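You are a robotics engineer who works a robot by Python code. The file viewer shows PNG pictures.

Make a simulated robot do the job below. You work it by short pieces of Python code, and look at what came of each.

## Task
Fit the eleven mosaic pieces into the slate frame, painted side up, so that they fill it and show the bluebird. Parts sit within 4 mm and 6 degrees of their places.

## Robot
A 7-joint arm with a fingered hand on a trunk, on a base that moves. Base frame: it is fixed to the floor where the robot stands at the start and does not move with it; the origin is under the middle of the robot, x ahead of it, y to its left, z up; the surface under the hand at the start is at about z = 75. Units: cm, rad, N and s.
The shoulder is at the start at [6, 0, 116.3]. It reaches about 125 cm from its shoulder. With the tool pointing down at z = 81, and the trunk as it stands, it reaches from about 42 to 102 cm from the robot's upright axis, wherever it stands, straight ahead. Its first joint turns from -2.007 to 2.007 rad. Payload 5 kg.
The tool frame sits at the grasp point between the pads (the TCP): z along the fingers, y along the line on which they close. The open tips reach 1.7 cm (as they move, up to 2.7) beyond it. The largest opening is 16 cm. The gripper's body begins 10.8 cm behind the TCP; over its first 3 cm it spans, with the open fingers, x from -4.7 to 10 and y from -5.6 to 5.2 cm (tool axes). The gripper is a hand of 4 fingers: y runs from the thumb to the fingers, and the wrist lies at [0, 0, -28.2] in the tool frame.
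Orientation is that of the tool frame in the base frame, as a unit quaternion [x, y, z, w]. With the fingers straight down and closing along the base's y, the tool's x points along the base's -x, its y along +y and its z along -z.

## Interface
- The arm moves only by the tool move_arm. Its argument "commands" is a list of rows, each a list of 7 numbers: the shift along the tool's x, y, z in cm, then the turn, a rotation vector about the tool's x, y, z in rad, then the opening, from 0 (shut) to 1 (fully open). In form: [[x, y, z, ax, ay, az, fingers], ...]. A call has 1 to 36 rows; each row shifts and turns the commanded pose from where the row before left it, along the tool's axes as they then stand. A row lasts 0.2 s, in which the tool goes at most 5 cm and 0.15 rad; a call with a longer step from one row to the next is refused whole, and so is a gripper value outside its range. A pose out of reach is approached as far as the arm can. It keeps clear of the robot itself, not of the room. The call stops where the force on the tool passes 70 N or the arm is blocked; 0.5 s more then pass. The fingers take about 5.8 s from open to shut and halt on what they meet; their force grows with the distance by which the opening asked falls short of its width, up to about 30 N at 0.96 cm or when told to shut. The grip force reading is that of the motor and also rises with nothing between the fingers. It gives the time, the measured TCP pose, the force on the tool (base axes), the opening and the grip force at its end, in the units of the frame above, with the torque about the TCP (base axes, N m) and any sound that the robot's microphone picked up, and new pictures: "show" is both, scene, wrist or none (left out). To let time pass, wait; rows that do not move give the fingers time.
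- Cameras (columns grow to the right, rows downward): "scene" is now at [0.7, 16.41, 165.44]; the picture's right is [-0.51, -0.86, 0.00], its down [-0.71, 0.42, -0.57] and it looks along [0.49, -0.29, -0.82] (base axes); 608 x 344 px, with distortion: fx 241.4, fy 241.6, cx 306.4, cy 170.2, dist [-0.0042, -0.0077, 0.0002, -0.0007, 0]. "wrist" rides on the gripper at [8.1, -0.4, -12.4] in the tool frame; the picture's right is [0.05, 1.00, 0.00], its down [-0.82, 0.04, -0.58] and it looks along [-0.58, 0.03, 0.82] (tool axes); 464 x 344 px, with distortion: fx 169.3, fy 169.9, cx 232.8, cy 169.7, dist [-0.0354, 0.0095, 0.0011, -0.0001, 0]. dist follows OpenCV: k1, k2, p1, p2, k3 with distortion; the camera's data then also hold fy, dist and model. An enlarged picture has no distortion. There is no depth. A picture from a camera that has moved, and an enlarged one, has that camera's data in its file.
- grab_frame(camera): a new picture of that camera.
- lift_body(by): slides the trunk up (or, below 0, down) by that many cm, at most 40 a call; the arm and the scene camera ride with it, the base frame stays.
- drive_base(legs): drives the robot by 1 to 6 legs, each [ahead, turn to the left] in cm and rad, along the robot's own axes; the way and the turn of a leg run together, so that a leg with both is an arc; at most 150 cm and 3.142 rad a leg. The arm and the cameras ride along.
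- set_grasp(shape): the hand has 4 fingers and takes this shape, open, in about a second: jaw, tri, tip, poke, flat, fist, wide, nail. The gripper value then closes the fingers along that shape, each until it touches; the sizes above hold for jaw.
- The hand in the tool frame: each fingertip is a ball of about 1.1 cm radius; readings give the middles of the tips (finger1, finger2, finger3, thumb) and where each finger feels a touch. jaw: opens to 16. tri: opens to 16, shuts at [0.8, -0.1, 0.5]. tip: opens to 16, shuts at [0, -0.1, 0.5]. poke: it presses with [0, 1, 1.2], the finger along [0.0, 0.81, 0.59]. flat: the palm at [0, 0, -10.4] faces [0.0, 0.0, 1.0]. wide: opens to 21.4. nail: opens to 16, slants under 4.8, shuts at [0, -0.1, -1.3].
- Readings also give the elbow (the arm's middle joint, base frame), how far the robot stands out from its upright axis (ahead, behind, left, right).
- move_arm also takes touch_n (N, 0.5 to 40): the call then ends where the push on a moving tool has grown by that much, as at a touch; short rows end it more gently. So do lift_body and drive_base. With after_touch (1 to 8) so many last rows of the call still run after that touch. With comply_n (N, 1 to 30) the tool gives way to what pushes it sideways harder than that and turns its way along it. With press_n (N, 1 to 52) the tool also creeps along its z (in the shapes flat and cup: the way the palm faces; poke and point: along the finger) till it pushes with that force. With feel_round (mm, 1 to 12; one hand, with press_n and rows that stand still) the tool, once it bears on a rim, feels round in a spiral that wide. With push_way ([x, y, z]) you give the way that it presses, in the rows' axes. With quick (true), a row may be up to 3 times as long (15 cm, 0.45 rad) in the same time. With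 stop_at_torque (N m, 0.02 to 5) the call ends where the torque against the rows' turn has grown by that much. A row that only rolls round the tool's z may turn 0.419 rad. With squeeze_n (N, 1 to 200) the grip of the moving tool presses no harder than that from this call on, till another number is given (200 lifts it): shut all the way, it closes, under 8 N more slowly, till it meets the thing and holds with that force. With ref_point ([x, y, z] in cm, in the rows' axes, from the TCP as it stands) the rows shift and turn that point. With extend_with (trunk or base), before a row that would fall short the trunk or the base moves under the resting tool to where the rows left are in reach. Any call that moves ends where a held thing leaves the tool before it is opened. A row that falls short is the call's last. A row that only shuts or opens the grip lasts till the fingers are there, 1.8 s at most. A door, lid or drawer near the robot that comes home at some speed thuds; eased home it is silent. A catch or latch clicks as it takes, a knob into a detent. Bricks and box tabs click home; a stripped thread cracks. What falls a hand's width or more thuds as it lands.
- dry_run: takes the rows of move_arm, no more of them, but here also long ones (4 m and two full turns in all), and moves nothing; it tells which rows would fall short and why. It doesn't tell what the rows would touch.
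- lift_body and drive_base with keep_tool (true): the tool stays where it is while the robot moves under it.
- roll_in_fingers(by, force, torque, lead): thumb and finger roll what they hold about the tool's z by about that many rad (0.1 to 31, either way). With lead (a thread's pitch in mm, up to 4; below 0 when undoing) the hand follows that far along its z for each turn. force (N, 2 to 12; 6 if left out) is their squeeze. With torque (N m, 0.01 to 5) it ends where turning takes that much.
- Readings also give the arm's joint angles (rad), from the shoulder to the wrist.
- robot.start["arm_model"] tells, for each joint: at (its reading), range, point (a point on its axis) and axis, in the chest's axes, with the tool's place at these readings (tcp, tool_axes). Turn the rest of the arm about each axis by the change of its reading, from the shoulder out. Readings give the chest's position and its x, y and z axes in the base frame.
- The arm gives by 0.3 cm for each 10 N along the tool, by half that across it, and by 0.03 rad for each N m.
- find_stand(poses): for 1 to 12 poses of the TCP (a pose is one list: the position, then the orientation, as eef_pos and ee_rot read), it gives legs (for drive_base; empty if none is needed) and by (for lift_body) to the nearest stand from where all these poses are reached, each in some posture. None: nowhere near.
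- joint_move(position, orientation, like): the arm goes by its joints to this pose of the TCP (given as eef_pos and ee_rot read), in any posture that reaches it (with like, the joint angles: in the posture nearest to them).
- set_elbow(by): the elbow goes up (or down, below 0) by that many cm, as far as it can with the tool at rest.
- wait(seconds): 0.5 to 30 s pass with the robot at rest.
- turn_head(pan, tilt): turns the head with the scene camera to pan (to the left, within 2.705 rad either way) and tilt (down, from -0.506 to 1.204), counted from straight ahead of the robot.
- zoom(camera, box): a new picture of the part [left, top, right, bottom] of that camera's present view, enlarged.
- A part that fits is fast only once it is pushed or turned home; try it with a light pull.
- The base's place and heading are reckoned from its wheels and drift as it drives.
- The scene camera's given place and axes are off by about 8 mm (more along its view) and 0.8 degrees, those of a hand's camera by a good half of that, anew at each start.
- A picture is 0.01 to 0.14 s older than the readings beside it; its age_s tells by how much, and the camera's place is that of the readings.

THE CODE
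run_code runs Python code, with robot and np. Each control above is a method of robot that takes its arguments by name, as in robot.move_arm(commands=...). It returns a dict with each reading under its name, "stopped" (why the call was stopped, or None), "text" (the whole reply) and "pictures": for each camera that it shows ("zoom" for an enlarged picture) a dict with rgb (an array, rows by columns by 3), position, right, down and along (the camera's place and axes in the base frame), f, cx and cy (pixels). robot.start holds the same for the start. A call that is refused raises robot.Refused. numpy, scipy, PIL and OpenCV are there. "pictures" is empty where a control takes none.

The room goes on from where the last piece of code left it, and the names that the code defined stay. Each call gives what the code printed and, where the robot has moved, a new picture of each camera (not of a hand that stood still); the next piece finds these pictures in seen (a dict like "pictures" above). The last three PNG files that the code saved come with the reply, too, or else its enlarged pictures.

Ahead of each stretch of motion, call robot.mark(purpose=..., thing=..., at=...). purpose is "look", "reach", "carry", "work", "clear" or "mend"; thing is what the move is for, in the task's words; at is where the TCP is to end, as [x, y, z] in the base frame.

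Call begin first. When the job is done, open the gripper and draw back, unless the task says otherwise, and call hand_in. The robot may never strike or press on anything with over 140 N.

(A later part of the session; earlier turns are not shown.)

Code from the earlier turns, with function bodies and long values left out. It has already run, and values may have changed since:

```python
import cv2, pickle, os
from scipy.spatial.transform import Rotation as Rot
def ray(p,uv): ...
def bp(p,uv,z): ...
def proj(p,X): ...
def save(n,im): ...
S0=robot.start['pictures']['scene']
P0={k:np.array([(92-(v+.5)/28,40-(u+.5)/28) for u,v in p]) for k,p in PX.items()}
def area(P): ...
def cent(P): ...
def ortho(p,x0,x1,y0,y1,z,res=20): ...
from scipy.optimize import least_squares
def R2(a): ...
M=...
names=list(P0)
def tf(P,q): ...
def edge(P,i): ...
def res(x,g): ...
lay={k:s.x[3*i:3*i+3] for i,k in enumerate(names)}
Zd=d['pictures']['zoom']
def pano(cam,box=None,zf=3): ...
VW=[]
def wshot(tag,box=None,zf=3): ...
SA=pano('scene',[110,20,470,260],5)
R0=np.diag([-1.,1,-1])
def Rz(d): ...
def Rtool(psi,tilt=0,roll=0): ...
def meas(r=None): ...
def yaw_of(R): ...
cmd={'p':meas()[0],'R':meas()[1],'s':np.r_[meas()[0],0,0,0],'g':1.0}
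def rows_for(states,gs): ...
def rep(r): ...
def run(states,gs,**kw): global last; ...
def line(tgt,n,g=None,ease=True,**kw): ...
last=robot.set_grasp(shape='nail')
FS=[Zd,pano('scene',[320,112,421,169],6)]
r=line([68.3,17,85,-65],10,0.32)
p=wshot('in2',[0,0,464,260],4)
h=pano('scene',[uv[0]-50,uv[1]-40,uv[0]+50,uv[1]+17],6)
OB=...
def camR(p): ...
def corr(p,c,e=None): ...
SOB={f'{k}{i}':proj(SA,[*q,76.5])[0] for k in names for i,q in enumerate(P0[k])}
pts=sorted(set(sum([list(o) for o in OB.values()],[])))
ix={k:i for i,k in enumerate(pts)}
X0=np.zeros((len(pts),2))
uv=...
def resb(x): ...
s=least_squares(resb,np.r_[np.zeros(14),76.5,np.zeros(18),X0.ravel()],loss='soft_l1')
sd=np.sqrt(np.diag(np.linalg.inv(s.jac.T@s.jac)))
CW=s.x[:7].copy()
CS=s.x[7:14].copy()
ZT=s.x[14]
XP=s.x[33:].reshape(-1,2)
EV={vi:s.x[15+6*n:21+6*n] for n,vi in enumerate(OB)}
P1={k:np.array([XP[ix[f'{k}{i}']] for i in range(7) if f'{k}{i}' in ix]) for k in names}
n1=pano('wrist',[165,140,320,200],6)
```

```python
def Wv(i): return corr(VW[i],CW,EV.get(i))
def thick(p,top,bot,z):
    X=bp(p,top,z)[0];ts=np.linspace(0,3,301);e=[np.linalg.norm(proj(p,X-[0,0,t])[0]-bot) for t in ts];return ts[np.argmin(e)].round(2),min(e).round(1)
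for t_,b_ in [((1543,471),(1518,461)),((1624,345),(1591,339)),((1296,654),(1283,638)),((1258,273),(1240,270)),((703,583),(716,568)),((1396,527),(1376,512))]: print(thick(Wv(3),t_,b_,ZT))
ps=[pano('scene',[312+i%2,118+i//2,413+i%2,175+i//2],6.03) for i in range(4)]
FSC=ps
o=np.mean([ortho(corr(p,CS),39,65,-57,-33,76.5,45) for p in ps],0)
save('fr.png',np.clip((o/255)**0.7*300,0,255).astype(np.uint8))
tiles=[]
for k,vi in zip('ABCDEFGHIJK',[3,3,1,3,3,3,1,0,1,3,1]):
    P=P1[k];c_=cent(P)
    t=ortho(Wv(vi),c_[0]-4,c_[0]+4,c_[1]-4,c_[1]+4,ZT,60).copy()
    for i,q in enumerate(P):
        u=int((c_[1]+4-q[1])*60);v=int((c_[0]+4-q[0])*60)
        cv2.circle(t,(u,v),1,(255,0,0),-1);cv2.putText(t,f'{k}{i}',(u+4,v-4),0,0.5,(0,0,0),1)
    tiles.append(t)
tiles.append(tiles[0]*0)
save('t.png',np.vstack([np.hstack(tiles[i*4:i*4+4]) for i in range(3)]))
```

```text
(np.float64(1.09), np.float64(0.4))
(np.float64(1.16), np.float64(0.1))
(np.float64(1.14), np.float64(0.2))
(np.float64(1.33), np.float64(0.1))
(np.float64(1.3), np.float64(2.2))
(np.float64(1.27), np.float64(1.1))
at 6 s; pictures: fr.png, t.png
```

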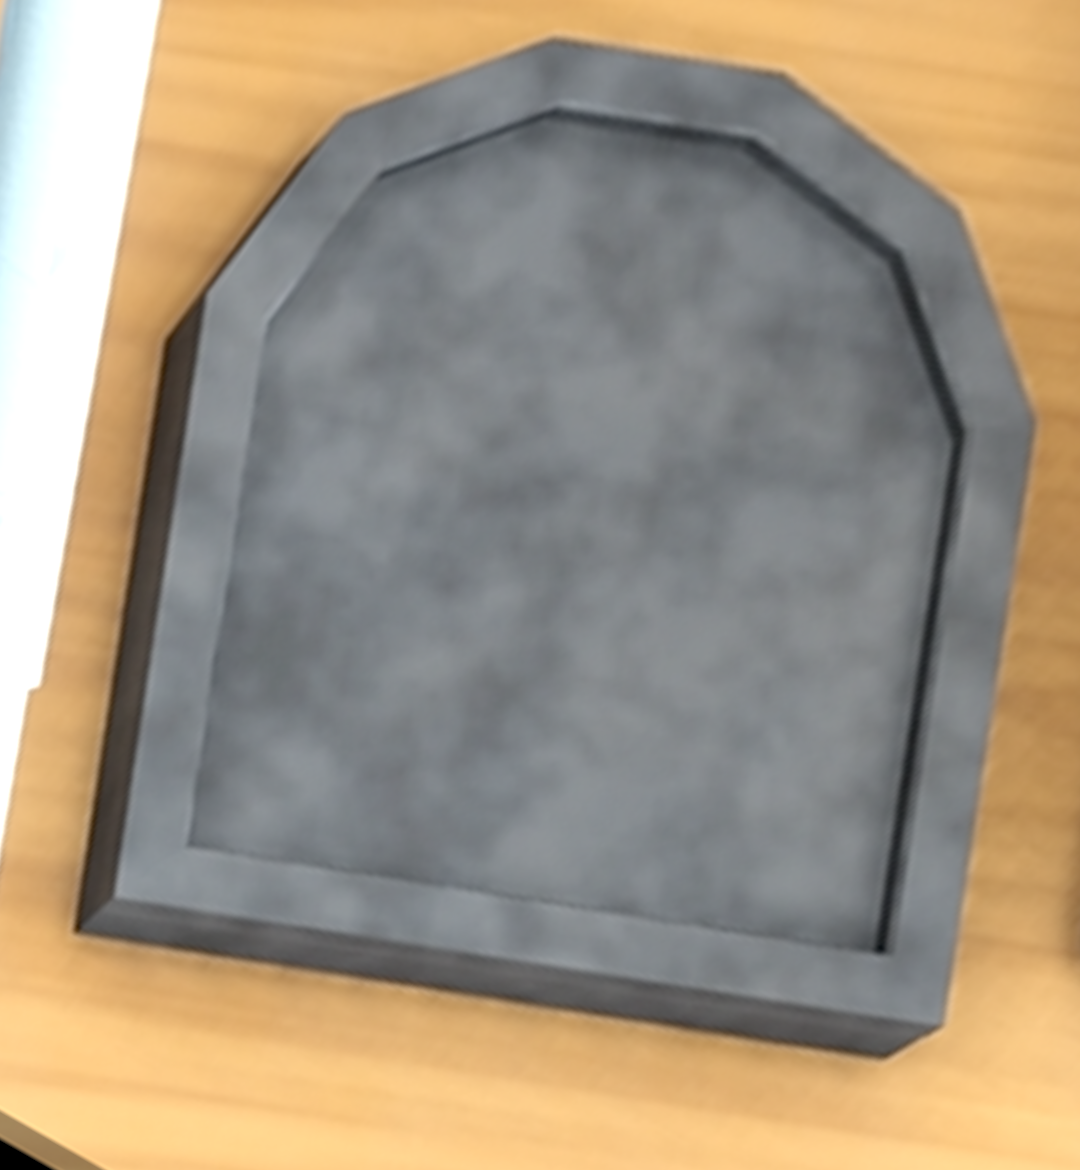

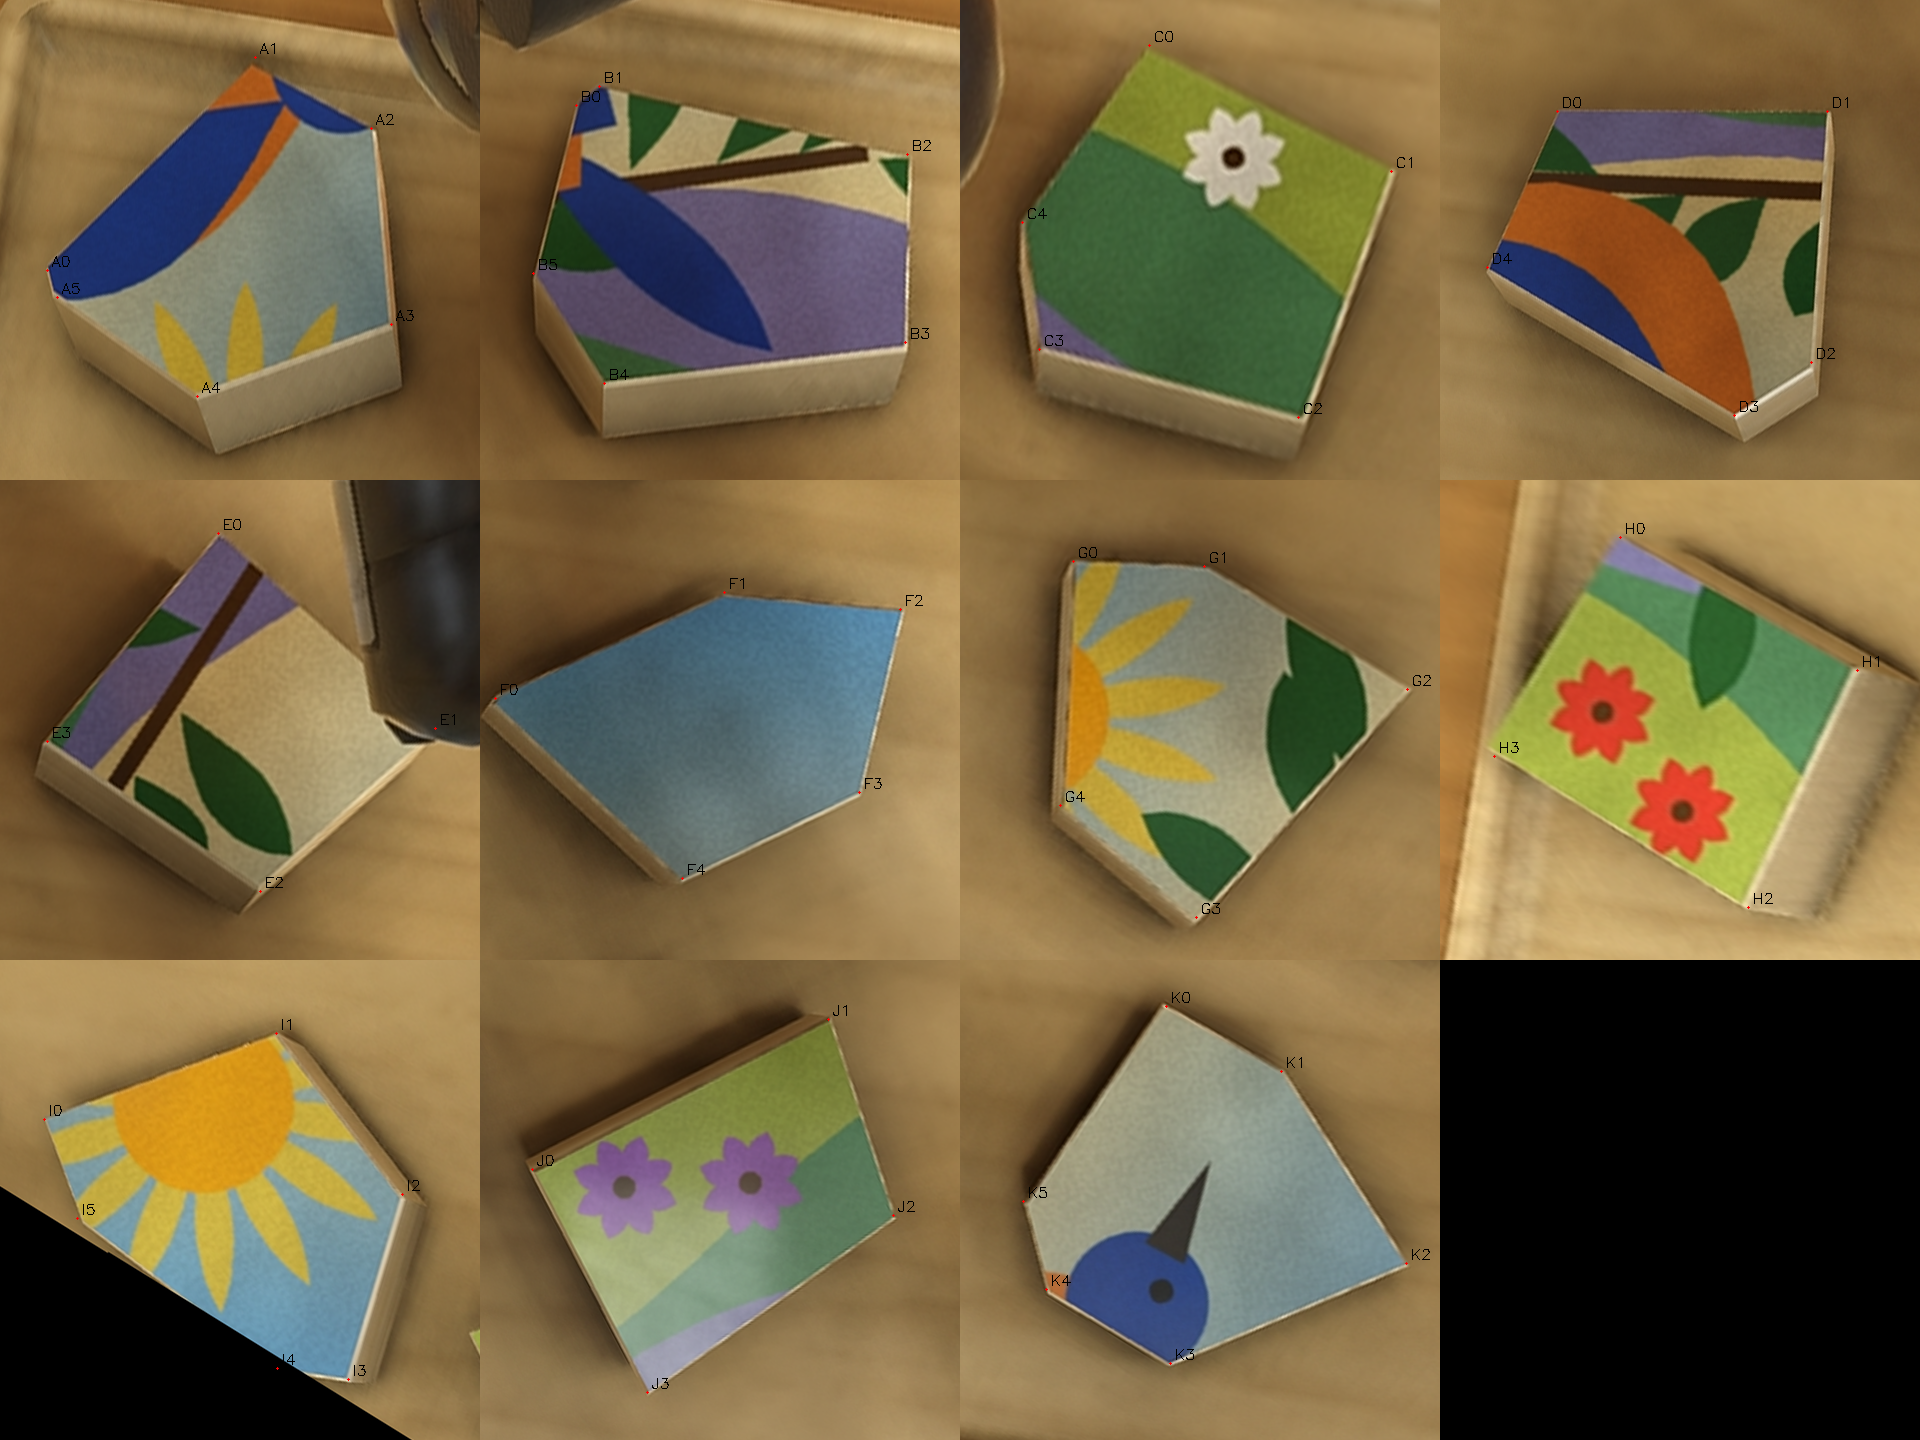

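```python
FRpx=[(190,846),(268,323),(377,176),(560,108),(753,137),(902,256),(964,438),(886,954)]
FRw=np.array([(65-(v+.5)/45,-33-(u+.5)/45) for u,v in FRpx])
def frpoly(a): # w, h1, w2,h2, w3,h3
    w,h1,w2,h2,w3,h3=a
    return np.array([(0,w),(h1,w),(h2,w2),(h3,w3),(h3,-w3),(h2,-w2),(h1,-w),(0,-w)])
s=least_squares(lambda x:(tf(frpoly(x[:6]),x[6:])-FRw).ravel(),[7.8,11.7,15.3,5.9,17.5,2.2,45,-45,-0.15]);print(s.x,np.degrees(s.x[8]),s.fun.std())
FA=s.x[:6].copy();FP=s.x[6:].copy()
C1={k:cent(P1[k]) for k in names};L1={k:P1[k]-C1[k] for k in names}
M1=M+[('A',5,'B',0)]
MB=[('H',3,0),('E',0,0),('K',0,0),('K',1,1),('F',0,2),('F',1,3),('I',3,3),('I',4,4),('I',5,5),('G',0,5),('G',1,6),('B',2,6),('J',3,6),('J',0,7),('C',0,7),('H',2,7)]
def nrm(p,q):
    t=(q-p)/np.linalg.norm(q-p);return t,np.array([-t[1],t[0]])
def resl(x,L,FR):
    g,gb=x[33:35];Q={k:tf(L[k],x[3*i:3*i+3]) for i,k in enumerate(names)};r_=[]
    for a_,i,b_,j in M1:
        p,q=edge(Q[a_],i);r,s=edge(Q[b_],j);t,n=nrm(p,q)
        r_+=[(r-p)@n-g,(s-p)@n-g,0.5*((r+s-p-q)/2)@t]
    for a_,i,j in MB:
        p,q=edge(FR,j);r,s=edge(Q[a_],i);t,n=nrm(p,q)
        r_+=[-(r-p)@n-gb,-(s-p)@n-gb]
    return np.array(r_)
s=least_squares(resl,np.r_[np.concatenate([lay[k]+[2.6,0,0] for k in names]),.15,.15],args=(L1,frpoly(FA)))
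print('gaps',s.x[33:].round(3).tolist(),s.fun.std(),abs(s.fun).max())
LAY={k:s.x[3*i:3*i+3].copy() for i,k in enumerate(names)}
nb={}
for a_,i,b_,j in M1: nb[a_,i]=b_;nb[b_,j]=a_
for a_,i,j in MB: nb[a_,i]='rim'
def segd(P,x):
    best=None
    for i in range(len(P)):
        p,q=edge(P,i);L=np.linalg.norm(q-p);t=(q-p)/L;u=np.clip((x-p)@t,0,L);c=p+u*t;d=np.linalg.norm(x-c)
        if best is None or d<best[0]-1e-9: best=(d,c,i,min(u,L-u))
    return best
def touch(P,o,d,r=1.1):
    lo,hi=1.5,7
    # march inwards
    t=hi
    for _ in range(60):
        b=segd(P,o+d*t)
        if b[0]-r<1e-3: break
        t-=b[0]-r
    return t,b
def pinch(P,az,off):
    d=np.array([np.cos(az),np.sin(az)]);o=off*np.array([-d[1],d[0]])
    t1,b1=touch(P,o,d);t2,b2=touch(P,o,-d)
    u=b1[1]-b2[1];u/=np.linalg.norm(u)
    n1=(o+d*t1-b1[1])/b1[0];n2=(o-d*t2-b2[1])/b2[0]
    a1=np.degrees(np.arccos(np.clip(n1@u,-1,1)));a2=np.degrees(np.arccos(np.clip(-n2@u,-1,1)))
    return dict(az=np.degrees(az),off=off,w=t1+t2-2.2,mid=o+d*(t1-t2)/2,a=max(a1,a2),com=abs(u[0]*b1[1][1]-u[1]*b1[1][0]),e=(b1[2],b2[2]),m=min(b1[3],b2[3]),skew=np.degrees(np.arccos(np.clip(u@d,-1,1))))
GR={}
for k in names:
    best={}
    for az in np.radians(np.arange(0,180,2)):
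        for off in np.arange(-0.9,0.91,0.15):
            g=pinch(L1[k],az,off);g['c']=g['a']+12*g['com']+25*max(0,0.6-g['m'])+0.7*g['skew']
            key=tuple(sorted(g['e']))
            if g['m']>0.15 and (key not in best or g['c']<best[key]['c']): best[key]=g
    GR[k]=sorted(best.values(),key=lambda g:g['c'])[:3]
    rot=(np.degrees(LAY[k][2]+FP[2])+180)%360-180
    print(k,'lay',LAY[k][:2],'rot %.0f'%rot)
    for g in GR[k]: print('    az %.0f -> %.0f off %.2f w %.2f ang %.0f com %.2f margin %.2f skew %.0f'%(g['az'],g['az']+rot,g['off'],g['w'],g['a'],g['com'],g['m'],g['skew']),g['e'],[nb[k,i] for i in g['e']])
```

```text
[  7.83  11.67   5.9   15.37   2.17  17.48  45.   -44.92  -0.15] -8.774231665113541 0.03768683913423587
gaps [0.126, 0.161] 0.026506461444252675 0.11886827316764706
A lay [11.17 -0.27] rot 107
    az 146 -> 253 off 0.00 w 5.27 ang 3 com 0.03 margin 0.72 skew 0 (4, 1) ['G', 'K']
    az 34 -> 141 off 0.30 w 4.17 ang 14 com 0.06 margin 1.38 skew 0 (0, 3) ['D', 'I']
    az 104 -> 211 off 0.15 w 5.58 ang 9 com 0.01 margin 0.18 skew 0 (5, 2) ['B', 'F']
B lay [ 6.14 -4.56] rot -8
    az 82 -> 74 off -0.15 w 6.01 ang 8 com 0.02 margin 1.02 skew 0 (5, 2) ['D', 'rim']
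    az 178 -> 170 off 0.15 w 4.22 ang 11 com 0.04 margin 1.83 skew 0 (3, 1) ['J', 'G']
    az 106 -> 98 off 0.60 w 6.03 ang 17 com 0.28 margin 0.62 skew 0 (4, 2) ['C', 'rim']
C lay [2.64 0.23] rot -162
    az 62 -> -100 off -0.15 w 5.18 ang 7 com 0.01 margin 1.15 skew 0 (4, 1) ['J', 'H']
    az 158 -> -4 off 0.15 w 4.95 ang 8 com 0.03 margin 1.81 skew 0 (2, 0) ['D', 'rim']
    az 84 -> -78 off 0.90 w 5.26 ang 15 com 0.63 margin 0.63 skew 0 (3, 1) ['B', 'H']
D lay [7.29 1.06] rot -178
    az 76 -> -102 off -0.15 w 5.12 ang 10 com 0.04 margin 1.19 skew 0 (4, 1) ['B', 'E']
    az 164 -> -14 off -0.30 w 4.25 ang 16 com 0.01 margin 1.76 skew 0 (3, 0) ['A', 'C']
    az 18 -> -160 off -0.90 w 4.85 ang 18 com 0.57 margin 0.64 skew 0 (0, 2) ['C', 'K']
E lay [6.79 5.6 ] rot 123
    az 142 -> 265 off 0.00 w 4.22 ang 4 com 0.06 margin 2.09 skew 0 (2, 0) ['D', 'rim']
    az 46 -> 169 off 0.00 w 4.59 ang 5 com 0.07 margin 1.87 skew 0 (3, 1) ['H', 'K']
    az 92 -> 215 off -0.90 w 5.12 ang 47 com 0.14 margin 0.52 skew 1 (3, 0) ['H', 'rim']
F lay [15.19  2.02] rot -4
    az 26 -> 22 off 0.00 w 4.00 ang 1 com 0.01 margin 1.02 skew 0 (0, 3) ['rim', 'A']
    az 156 -> 152 off -0.45 w 4.54 ang 20 com 0.09 margin 0.62 skew 0 (4, 1) ['K', 'rim']
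    az 106 -> 102 off 0.60 w 5.24 ang 30 com 0.06 margin 1.15 skew 0 (4, 2) ['K', 'I']
G lay [10.43 -5.44] rot -68
    az 144 -> 76 off -0.15 w 4.80 ang 5 com 0.07 margin 0.96 skew 0 (3, 1) ['A', 'rim']
    az 68 -> 0 off 0.30 w 4.64 ang 21 com 0.07 margin 1.70 skew 0 (4, 2) ['I', 'B']
    az 22 -> -46 off -0.45 w 5.04 ang 26 com 0.01 margin 1.05 skew 0 (0, 2) ['rim', 'B']
H lay [2.26 5.28] rot 22
    az 150 -> 172 off 0.00 w 4.27 ang 1 com 0.02 margin 2.14 skew 0 (2, 0) ['rim', 'E']
    az 62 -> 84 off 0.00 w 4.73 ang 4 com 0.05 margin 1.94 skew 0 (3, 1) ['rim', 'C']
    az 104 -> 126 off 0.90 w 5.12 ang 46 com 0.17 margin 0.38 skew 1 (2, 1) ['rim', 'C']
I lay [14.6  -3.17] rot 179
    az 136 -> 315 off 0.15 w 4.08 ang 8 com 0.01 margin 1.50 skew 0 (4, 1) ['rim', 'A']
    az 46 -> 225 off -0.45 w 5.36 ang 28 com 0.04 margin 0.94 skew 0 (0, 2) ['G', 'F']
    az 10 -> 189 off -0.30 w 5.50 ang 20 com 0.56 margin 0.55 skew 2 (0, 3) ['G', 'rim']
J lay [ 2.04 -5.12] rot 144
    az 32 -> 176 off -0.15 w 3.75 ang 5 com 0.07 margin 2.24 skew 0 (0, 2) ['rim', 'B']
    az 112 -> 256 off 0.15 w 5.20 ang 6 com 0.06 margin 1.24 skew 0 (3, 1) ['rim', 'C']
    az 156 -> 300 off -0.90 w 5.33 ang 53 com 0.13 margin 0.54 skew 2 (3, 0) ['rim', 'rim']
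K lay [11.56  5.14] rot 110
    az 150 -> 260 off -0.45 w 5.12 ang 1 com 0.43 margin 0.55 skew 0 (3, 0) ['A', 'rim']
    az 114 -> 224 off -0.45 w 5.11 ang 9 com 0.28 margin 0.61 skew 0 (4, 1) ['D', 'rim']
    az 136 -> 246 off 0.30 w 4.95 ang 13 com 0.05 margin 0.57 skew 0 (3, 1) ['A', 'rim']
at 6 s; pictures: none, as the robot has not moved
```

```python
robot.mark(purpose='reach',thing='plain sky mosaic piece',at=[68.1,17.2,77.7])
last=robot.set_grasp(shape='tip');cmd['g']=1.0;print(last['fingertips'],last['gripper_width'])
cmd['g']=last['gripper_width']/16 if last['gripper_width']<15.5 else 1.0
g=GR['F'][0];m=C1['F']+g['mid'];print(m)
n=max(5,int(np.ceil((cmd['g']-0.33)*29)))
r=line([m[0],m[1],80.5,-64],n,0.33);print(r['fingertips'])
p=wshot('F_hover',[0,0,464,260],4);save('w.png',p['rgb'])
HE=np.array([8.08,-0.36,-12.44])
for v,c_ in zip([VW[0],VW[1],VW[3],VW[4]],[[63.79,-2.88,98.45,0],[66.5,9,93,-35],[68.3,17,85,-65],[*m,80.5,-64]]):
    Rt=Rtool(c_[3]);print(Rt.T@(v['position']-c_[:3]),Rot.from_matrix(Rt.T@camR(v)).as_rotvec().round(4).tolist(),v['eef']-c_[:3])
```

```text
[[2.99, 11.68, -0.87], [0.09, 9.02, 0.61], [-2.98, 11.65, -0.85], [0.06, -8.9, 0.54]] 15.91
[68.06 17.16]
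t 11.4 p [68.08 17.22 80.55] yaw -63.85 zax [-0.16 -0.04] F [0.0, 0.4, 0.2] w 5.2 ff 0.1 stop None j7 -0.098
[[3.01, 12.1, -1.21], [-0.03, 3.29, 0.43], [-3.01, 12.14, -1.19], [0.06, -3.83, 0.45]]
[  8.03  -0.27 -12.49] [-0.4919, -0.4659, 1.4677] [0. 0. 0.]
[  8.11  -0.14 -12.53] [-0.4888, -0.4671, 1.464] [0.01 0.03 0.09]
[  8.22  -0.34 -12.52] [-0.4876, -0.465, 1.4675] [0.01 0.21 0.01]
[  8.38  -0.27 -12.32] [-0.4899, -0.4664, 1.4645] [0.02 0.06 0.05]
at 11 s; pictures: scene, wrist, w.png
```

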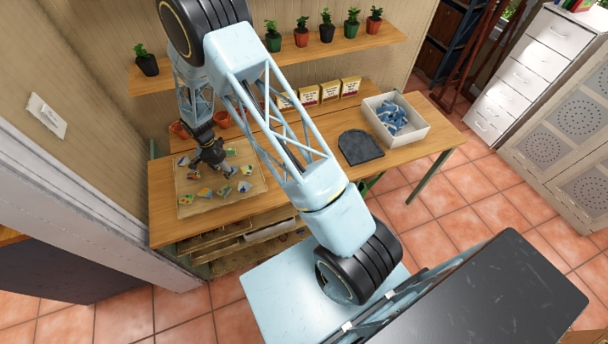

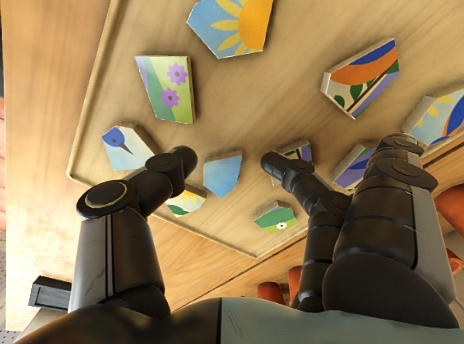

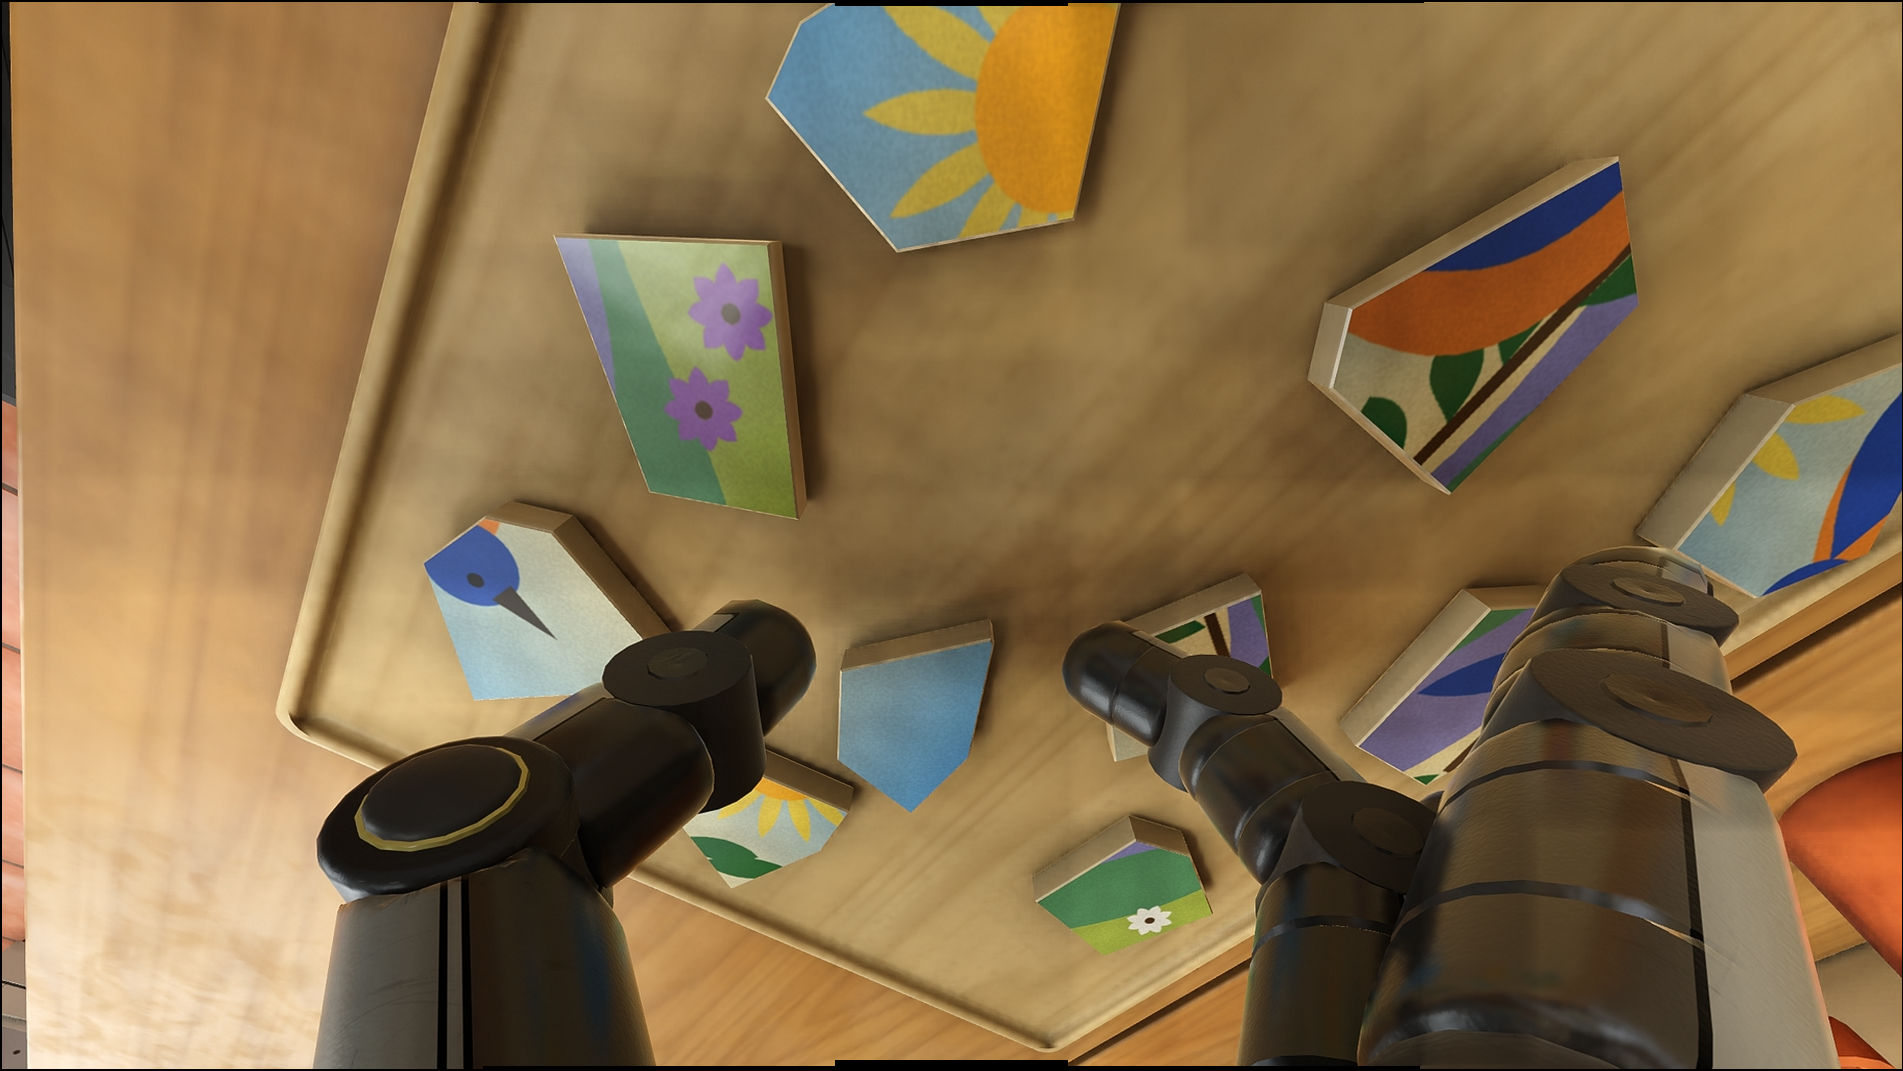

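```python
from scipy.ndimage import map_coordinates, gaussian_filter, gaussian_filter1d
for v,c_ in zip(VW,[[63.79,-2.88,98.45,0],[66.5,9,93,-35],[66.5,9,93,-35],[68.3,17,85,-65],[*m,80.5,-64]]): v['s']=np.r_[c_,0,0]
def wshot(tag,box=None,zf=3):
    p=pano('wrist',box,zf);p.update(tag=tag,eef=np.array(last['eef_pos']),rot=np.array(last['ee_rot']),tips=np.array(last['fingertips']),q=last['joint angles'],s=cmd['s'].copy(),w=last['gripper_width']);VW.append(p);return p
HE=np.array([8.15,-0.3,-12.45,-0.4900,-0.4660,1.4665])
def camT(p,he,pos=np.zeros(3),Rt=np.eye(3)):
    R=Rt@Rot.from_rotvec(he[3:6]).as_matrix();o=dict(p);o.update(position=pos+Rt@he[:3],right=R[:,0],down=R[:,1],along=R[:,2]);return o
def samp(im,uv,order=1):
    return np.stack([map_coordinates(im[...,c].astype(np.float32),[uv[...,1],uv[...,0]],order=order,mode='nearest') for c in range(3)],-1)
def sil(p,c,r,a0,a1):
    out=[]
    for a in np.radians(np.linspace(a0,a1,25)):
        rr=np.arange(r-14,r+14,0.25);uv=np.array(c)+rr[:,None]*[np.cos(a),-np.sin(a)]
        v=samp(p['rgb'],uv).sum(1);d=gaussian_filter1d(v,3,order=1);out.append(uv[np.argmax(d)])
    return np.array(out)
def cone(p,uv):
    d=ray(p,uv);d/=np.linalg.norm(d,axis=1)[:,None];a=d.mean(0)
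    s=least_squares(lambda x:(np.arccos(d@(x[:3]/np.linalg.norm(x[:3])))-x[3])*672,np.r_[np.linalg.lstsq(d,np.ones(len(d)),rcond=None)[0],0.07],loss='soft_l1',f_scale=0.5)
    return s.x[:3]/np.linalg.norm(s.x[:3]),s.x[3],np.median(abs(s.fun))
SIL={}
tl=[]
for vi,fi,c_,r_,a0,a1 in [(4,3,(757,660),59,-30,75),(4,1,(1114,670),50,100,235),(3,3,(762,695),62,-55,45),(3,1,(1120,707),53,140,245),(1,3,(395,652),61,-25,80),(1,1,(982,675),50,80,210),(0,3,(527,650),62,-10,90)]:
    uv=sil(VW[vi],c_,r_,a0,a1);SIL[vi,fi]=uv;pc=camT(VW[vi],HE);a,al,e=cone(pc,uv)
    t=-pc['position'][0]/a[0]
    print(vi,fi,'centre',pc['position']+a*t,'r %.2f'%(t*np.sin(al)),'e %.2f'%e,'read',VW[vi]['tips'][fi])
    im=VW[vi]['rgb'].copy()
    for q in uv: im[int(round(q[1])),int(round(q[0]))]=[0,255,0]
    q=proj(pc,VW[vi]['tips'][fi])[0];cv2.circle(im,(int(q[0]),int(q[1])),2,(255,0,0),-1)
    tl.append(cv2.resize(im[c_[1]-100:c_[1]+100,c_[0]-100:c_[0]+100],None,fx=2,fy=2))
tl.append(tl[0]*0);save('t.png',np.vstack([np.hstack(tl[:4]),np.hstack(tl[4:])]))
```

```text
4 3 centre [ 0.   -4.26  0.28] r 1.24 e 0.19 read [ 0.06 -3.83  0.45]
4 1 centre [0.   3.63 0.51] r 1.02 e 0.36 read [-0.03  3.29  0.43]
3 3 centre [ 0.   -3.9  -1.23] r 1.27 e 0.46 read [ 0.04 -3.75 -1.01]
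3 1 centre [ 0.    3.5  -0.99] r 1.02 e 0.24 read [ 0.03  3.27 -0.97]
1 3 centre [ 0.   -6.83  0.25] r 1.25 e 0.23 read [-0.05 -6.71  0.35]
1 1 centre [0.   6.38 0.56] r 1.04 e 0.31 read [0.05 6.31 0.66]
0 3 centre [ 0.   -9.37  0.28] r 1.26 e 0.13 read [-0.01 -9.09  0.31]
at 11 s; pictures: t.png
```

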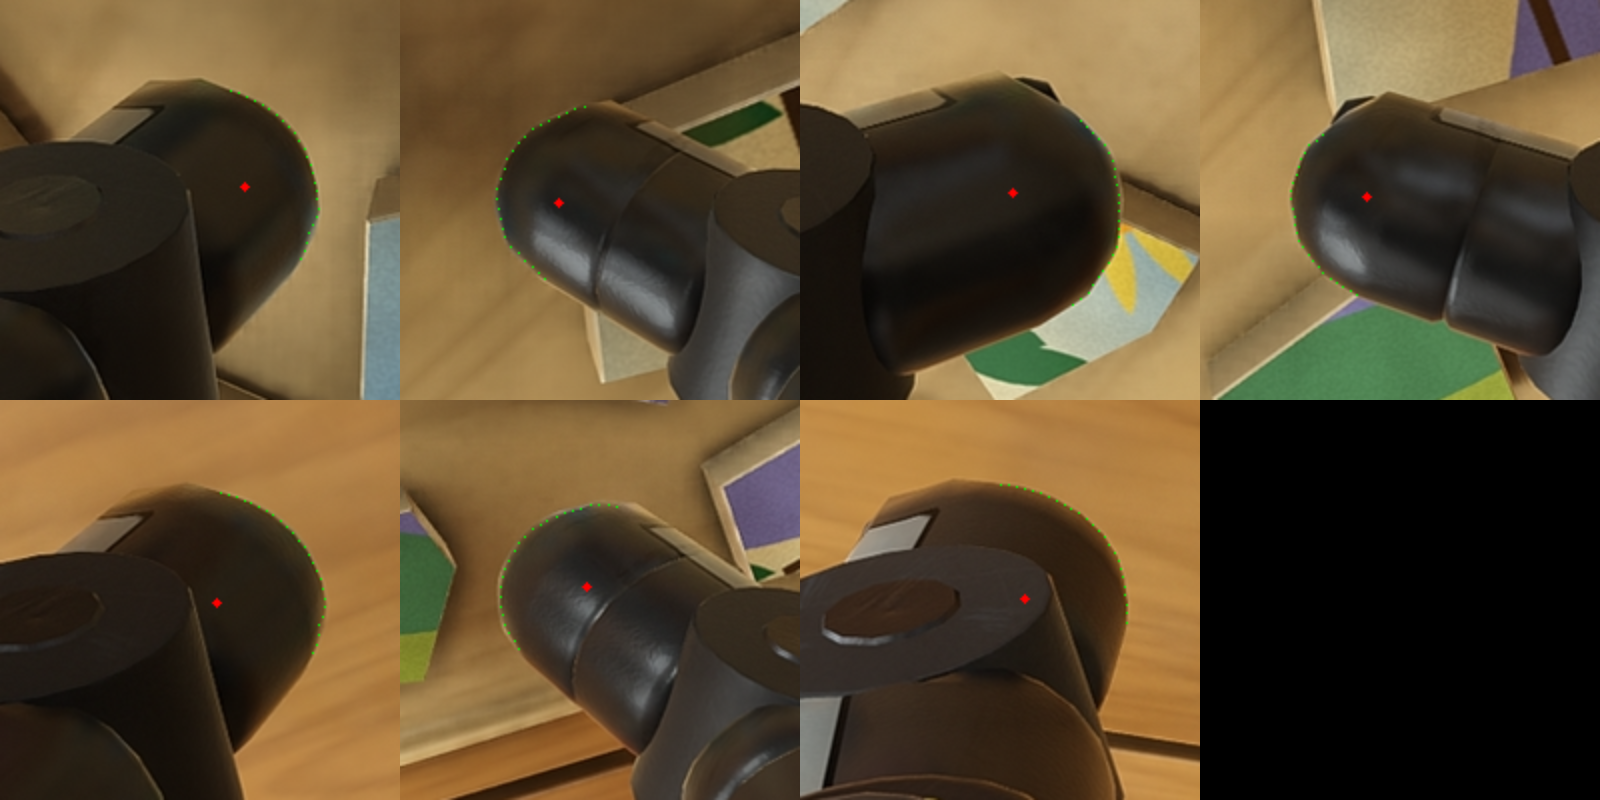

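```python
def view_cam(v,he=None,e=None):
    he=HE if he is None else he; e=v.get('e',np.zeros(6)) if e is None else e
    pos=0.5*(v['s'][:3]+v['eef']);Rt=Rot.from_matrix([Rtool(*v['s'][3:]),Rot.from_quat(v['rot']).as_matrix()]).mean().as_matrix()
    return camT(v,he,pos+e[:3],Rot.from_rotvec(e[3:]).as_matrix()@Rt)
def fimg(p):
    if 'fl' not in p: p['fl']=p['rgb'].astype(np.float32)
    return p['fl']
def rs(im,uv): return cv2.remap(im,uv[...,0].astype(np.float32),uv[...,1].astype(np.float32),cv2.INTER_LINEAR)
def edges_meas(p,P3,d=0.15,step=0.25,mode='paint',skip=(),dark=50,mask=None):
    im=fimg(p);out=[];H,W=im.shape[:2]
    nz=np.cross(P3[2]-P3[1],P3[1]-P3[0]);nz/=np.linalg.norm(nz)
    for i in range(len(P3)):
        if i in skip: continue
        a,b=edge(P3,i);L=np.linalg.norm(b-a);t=(b-a)/L;n=np.cross(nz,t)
        us=np.arange(0.28,L-0.27,step) if L>0.7 else np.array([0.4,0.6])*L
        ds=np.arange(-d-0.08,d+0.08,0.005);ws=np.linspace(-0.1,0.1,7)
        for u in us:
            X=a+(u+ws[:,None,None])*t+ds[None,:,None]*n
            uv=proj(p,X.reshape(-1,3)).reshape(len(ws),len(ds),2)
            if uv.min()<8 or uv[...,0].max()>W-8 or uv[...,1].max()>H-12: continue
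            if mask is not None and mask[uv[3,:,1].astype(int),uv[3,:,0].astype(int)].any(): continue
            pr=rs(im,uv).mean(0);ppc=np.linalg.norm(uv[3,-1]-uv[3,0])/(ds[-1]-ds[0])
            if mode=='paint' and pr[:10].max()<dark: continue
            gr=gaussian_filter1d(pr,max(1.5,0.6/ppc/0.005),axis=0,order=1)
            g=np.linalg.norm(gr,axis=1)/0.005/ppc
            if mode=='up': g=gr.sum(1)/0.005/ppc
            if mode=='dn': g=-gr.sum(1)/0.005/ppc
            pk=[j for j in range(16,len(g)-16) if g[j]>=g[j-1] and g[j]>g[j+1]]
            if not pk: continue
            gm=max(g[pk])
            if gm<(10 if mode=='paint' else 3): continue
            j=[j for j in pk if g[j]>(0.5 if mode=='paint' else 0.999)*gm][0]
            out.append((i,*uv[3,j],ds[j]))
    return np.array(out).reshape(-1,4)
def z3(P,z): return np.c_[P,np.full(len(P),z)]
def eres(P,ob,X):
    i=ob[:,0].astype(int);a=P[i];b=P[(i+1)%len(P)];t=(b-a)/np.linalg.norm(b-a,axis=1)[:,None]
    return (X[:,0]-a[:,0])*-t[:,1]+(X[:,1]-a[:,1])*t[:,0]
OB[4]={'I1':(1073,217),'I2':(898,249),'I3':(767,98),'I4':(802,22),'J0':(769,244),'J1':(796,518),'J2':(649,491),'J3':(555,237),'K2':(475,700),'K3':(424,566),'K4':(484,519),'K5':(551,533),'F0':(992,640),'F1':(969,754),'F2':(911,812),'F3':(837,758),'F4':(841,671),'D0':(1639,303),'D1':(1451,493),'D2':(1334,388),'D3':(1352,310),'D4':(1619,161),'C1':(1101,956),'C2':(1036,903),'C3':(1136,840),'A4':(1793,404),'E3':(1261,595)}
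VI=[0,1,3,4]
def resb(x):
    he=x[:6];zt=x[6];E=x[7:31].reshape(-1,6);X=z3(x[31:].reshape(-1,2),zt)
    r_=[(he-HE0)[:3]/0.25,(he-HE0)[3:]/0.006,(E[:,:3]/0.06).ravel(),(E[:,3:]/0.002).ravel(),tipres(he)]
    for n,vi in enumerate(VI):
        o=OB[vi];r_.append((proj(view_cam(VW[vi],he,E[n]),X[[ix[k] for k in o]])-np.array(list(o.values()))).ravel()/1.0)
    return np.concatenate(r_)
CONES={k:cone(camT(VW[k[0]],np.zeros(6)),uv) for k,uv in SIL.items()}
def tipres(he):
    r_=[]
    for (vi,fi),ref in {(1,3):(-6.75,0.38),(1,1):(6.35,0.6),(0,3):(-9.25,0.38),(4,3):(-4.2,0.4),(4,1):(3.7,0.58)}.items():
        a=Rot.from_rotvec(he[3:]).as_matrix()@CONES[vi,fi][0];X=he[:3]-a*he[0]/a[0];r_+=[(X[1]-ref[0])/0.2,(X[2]-ref[1])/0.12]
    return np.array(r_)
HE0=HE.copy()
s=least_squares(resb,np.r_[HE,76.8,np.zeros(24),XP.ravel()],loss='soft_l1')
sd=np.sqrt(np.diag(np.linalg.inv(s.jac.T@s.jac)))
print(s.x[:7].round(4).tolist(),sd[:7].round(4).tolist());print(s.x[7:31].reshape(-1,6).round(3).tolist(),np.std(s.fun))
HE=s.x[:6].copy();ZT=s.x[6];XP=s.x[31:].reshape(-1,2)
for n,vi in enumerate(VI): VW[vi]['e']=s.x[7+6*n:13+6*n].copy();fimg(VW[vi])
P1={k:np.array([XP[ix[f'{k}{i}']] for i in range(7) if f'{k}{i}' in ix]) for k in names}
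def full_ba(VI,present):
    global HE,ZT,P1
    EO={(vi,k):edges_meas(view_cam(VW[vi]),z3(P1[k],ZT),d=0.12) for vi in VI for k in present(vi)}
    off=np.cumsum([0]+[P1[k].size for k in names]);nv=6*len(VI)
    def f(x):
        he=x[:6];zt=x[6];E=x[7:7+nv].reshape(-1,6);Pp={k:x[7+nv+off[i]:7+nv+off[i+1]].reshape(-1,2) for i,k in enumerate(names)}
        r_=[(he-HE0)[:3]/0.25,(he-HE0)[3:]/0.006,(E[:,:3]/0.06).ravel(),(E[:,3:]/0.002).ravel(),tipres(he),(x[7+nv:]-x0[7+nv:])/0.3]
        for n,vi in enumerate(VI):
            c=view_cam(VW[vi],he,E[n])
            for k in present(vi):
                ob=EO[vi,k]
                if len(ob): r_.append(eres(Pp[k],ob,bp(c,ob[:,1:3],zt))/0.03)
        return np.concatenate(r_)
    x0=np.r_[HE,ZT,np.concatenate([VW[vi].get('e',np.zeros(6)) for vi in VI]),np.concatenate([P1[k].ravel() for k in names])]
    s=least_squares(f,x0,loss='soft_l1',max_nfev=30);x=s.x
    HE=x[:6].copy();ZT=x[6]
    for n,vi in enumerate(VI): VW[vi]['e']=x[7+6*n:13+6*n].copy()
    P1={k:x[7+nv+off[i]:7+nv+off[i+1]].reshape(-1,2).copy() for i,k in enumerate(names)}
    print(x[:7].round(4).tolist(),x[7:7+nv].reshape(-1,6).round(3).tolist(),'med',np.median(abs(s.fun))*0.03,len(s.fun))
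full_ba(VI,lambda vi:names)
C1={k:cent(P1[k]) for k in names};L1={k:P1[k]-C1[k] for k in names}
s=least_squares(resl,np.r_[np.concatenate([LAY[k] for k in names]),.15,.15],args=(L1,frpoly(FA)))
print('gaps',s.x[33:].round(3).tolist(),s.fun.std(),abs(s.fun).max())
LAY={k:s.x[3*i:3*i+3].copy() for i,k in enumerate(names)}
print(C1)
```

```text
[8.0976, -0.3108, -12.2951, -0.4946, -0.4617, 1.4678, 76.8462] [0.094, 0.1007, 0.1452, 0.0025, 0.0026, 0.0035, 0.1316]
[[-0.013, 0.018, 0.012, 0.002, -0.001, -0.001], [0.031, -0.012, -0.004, 0.0, 0.001, 0.001], [-0.011, -0.024, 0.072, -0.001, -0.001, -0.001], [-0.004, 0.016, -0.125, 0.001, 0.001, 0.0]] 14.203161748315672
[8.1119, -0.3391, -12.2553, -0.4982, -0.4614, 1.4662, 76.9558] [[-0.025, 0.084, -0.015, -0.0, -0.002, -0.002], [0.013, 0.02, -0.025, -0.001, -0.001, 0.001], [-0.028, -0.068, 0.109, 0.002, -0.003, 0.0], [-0.003, -0.024, -0.015, 0.002, 0.002, 0.001]] med 0.00668616003511846 2275
gaps [0.184, 0.144] 0.021561894390700446 0.07870846172864891
{'A': array([84.75, 29.86]), 'B': array([83.15, 22.03]), 'C': array([79.83,  9.72]), 'D': array([75.02, 27.97]), 'E': array([75.44, 18.14]), 'F': array([68.13, 17.  ]), 'G': array([66.26,  6.8 ]), 'H': array([64.58, 33.97]), 'I': array([63.49, 26.09]), 'J': array([60.79, 19.17]), 'K': array([58.75, 11.19])}
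at 11 s; pictures: none, as the robot has not moved
```

```python
def outline(P,ds=0.1):
    return np.vstack([np.linspace(*edge(P,i),int(np.linalg.norm(np.subtract(*edge(P,i)))/ds)+2) for i in range(len(P))])
def fclear(s,w,X):
    R=Rtool(*s[3:]);Y=(X-s[:3])@R;o=[]
    for sg,r_,zc in [(1,1.05,0.58),(-1,1.25,0.38)]:
        c=np.array([0,sg*(w/2+r_)-0.15,zc]);d=np.array([0,sg*0.707,-0.707]);u=np.clip((Y-c)@d,0,4)
        o.append((np.linalg.norm(Y-c-u[:,None]*d,axis=1)-r_).min())
    return np.array(o)
g=pinch(L1['F'],np.radians(26),0.0);print(g);m=C1['F']+g['mid']
d=np.array([np.cos(np.radians(26)),np.sin(np.radians(26))]);tg=m+0.17*d
for k in 'EJ': print(k,fclear(np.r_[tg,77.35,-64,0,0],5.3,z3(outline(P1[k]),ZT)))
print(tg,cmd['s'],VW[4]['e'][:3]+0.5*(VW[4]['eef']-VW[4]['s'][:3]))
for vi in VI:
    o=OB[vi];e=np.linalg.norm(proj(view_cam(VW[vi]),z3(XP[[ix[k] for k in o]],ZT))-np.array(list(o.values())),axis=1);print(vi,list(o)[np.argmax(e)],e.max())
print(tipres(HE))
```

```text
{'az': np.float64(26.0), 'off': 0.0, 'w': np.float64(3.9754376316403777), 'mid': array([-0.09, -0.05]), 'a': np.float64(2.230169042504637), 'com': np.float64(0.018814101321569132), 'e': (0, 3), 'm': np.float64(1.026610439689628), 'skew': np.float64(0.4608734863254887)}
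E [0.16 7.21]
J [6.64 1.  ]
[68.19 17.03] [ 68.06  17.16  80.5  -64.     0.     0.  ] [0.01 0.01 0.01]
0 F3 9.518665097338802
1 D3 6.341408300155014
3 K4 8.581045495497863
4 F0 152.24404965884435
[ 0.32 -0.19  0.36  0.07  0.27  0.13  0.26 -0.21 -0.09 -0.11]
at 11 s; pictures: none, as the robot has not moved
```

```python
S1=pano('scene',[165,135,275,222],6)
save('t.png',np.hstack([ortho(corr(SA,CS),53,90,2,40,ZT,22),ortho(corr(S1,CS),53,90,2,40,ZT,22)]))
p=wshot('F_hover2',[100,60,364,260],4)
save('w.png',np.hstack([ortho(view_cam(VW[3]),53,90,2,40,ZT,22),ortho(view_cam(VW[5]),53,90,2,40,ZT,22)]))
print(bp(view_cam(VW[4]),[OB[4][f'F{i}'] for i in range(5)],ZT)[:,:2],P1['F'])
```

```text
[[69.7  16.75]
 [71.17 12.95]
 [70.74  9.89]
 [67.7  10.84]
 [66.52 13.83]] [[68.51 20.76]
 [70.23 16.92]
 [69.97 13.97]
 [66.95 14.67]
 [65.5  17.62]]
at 11 s; pictures: t.png, w.png
```

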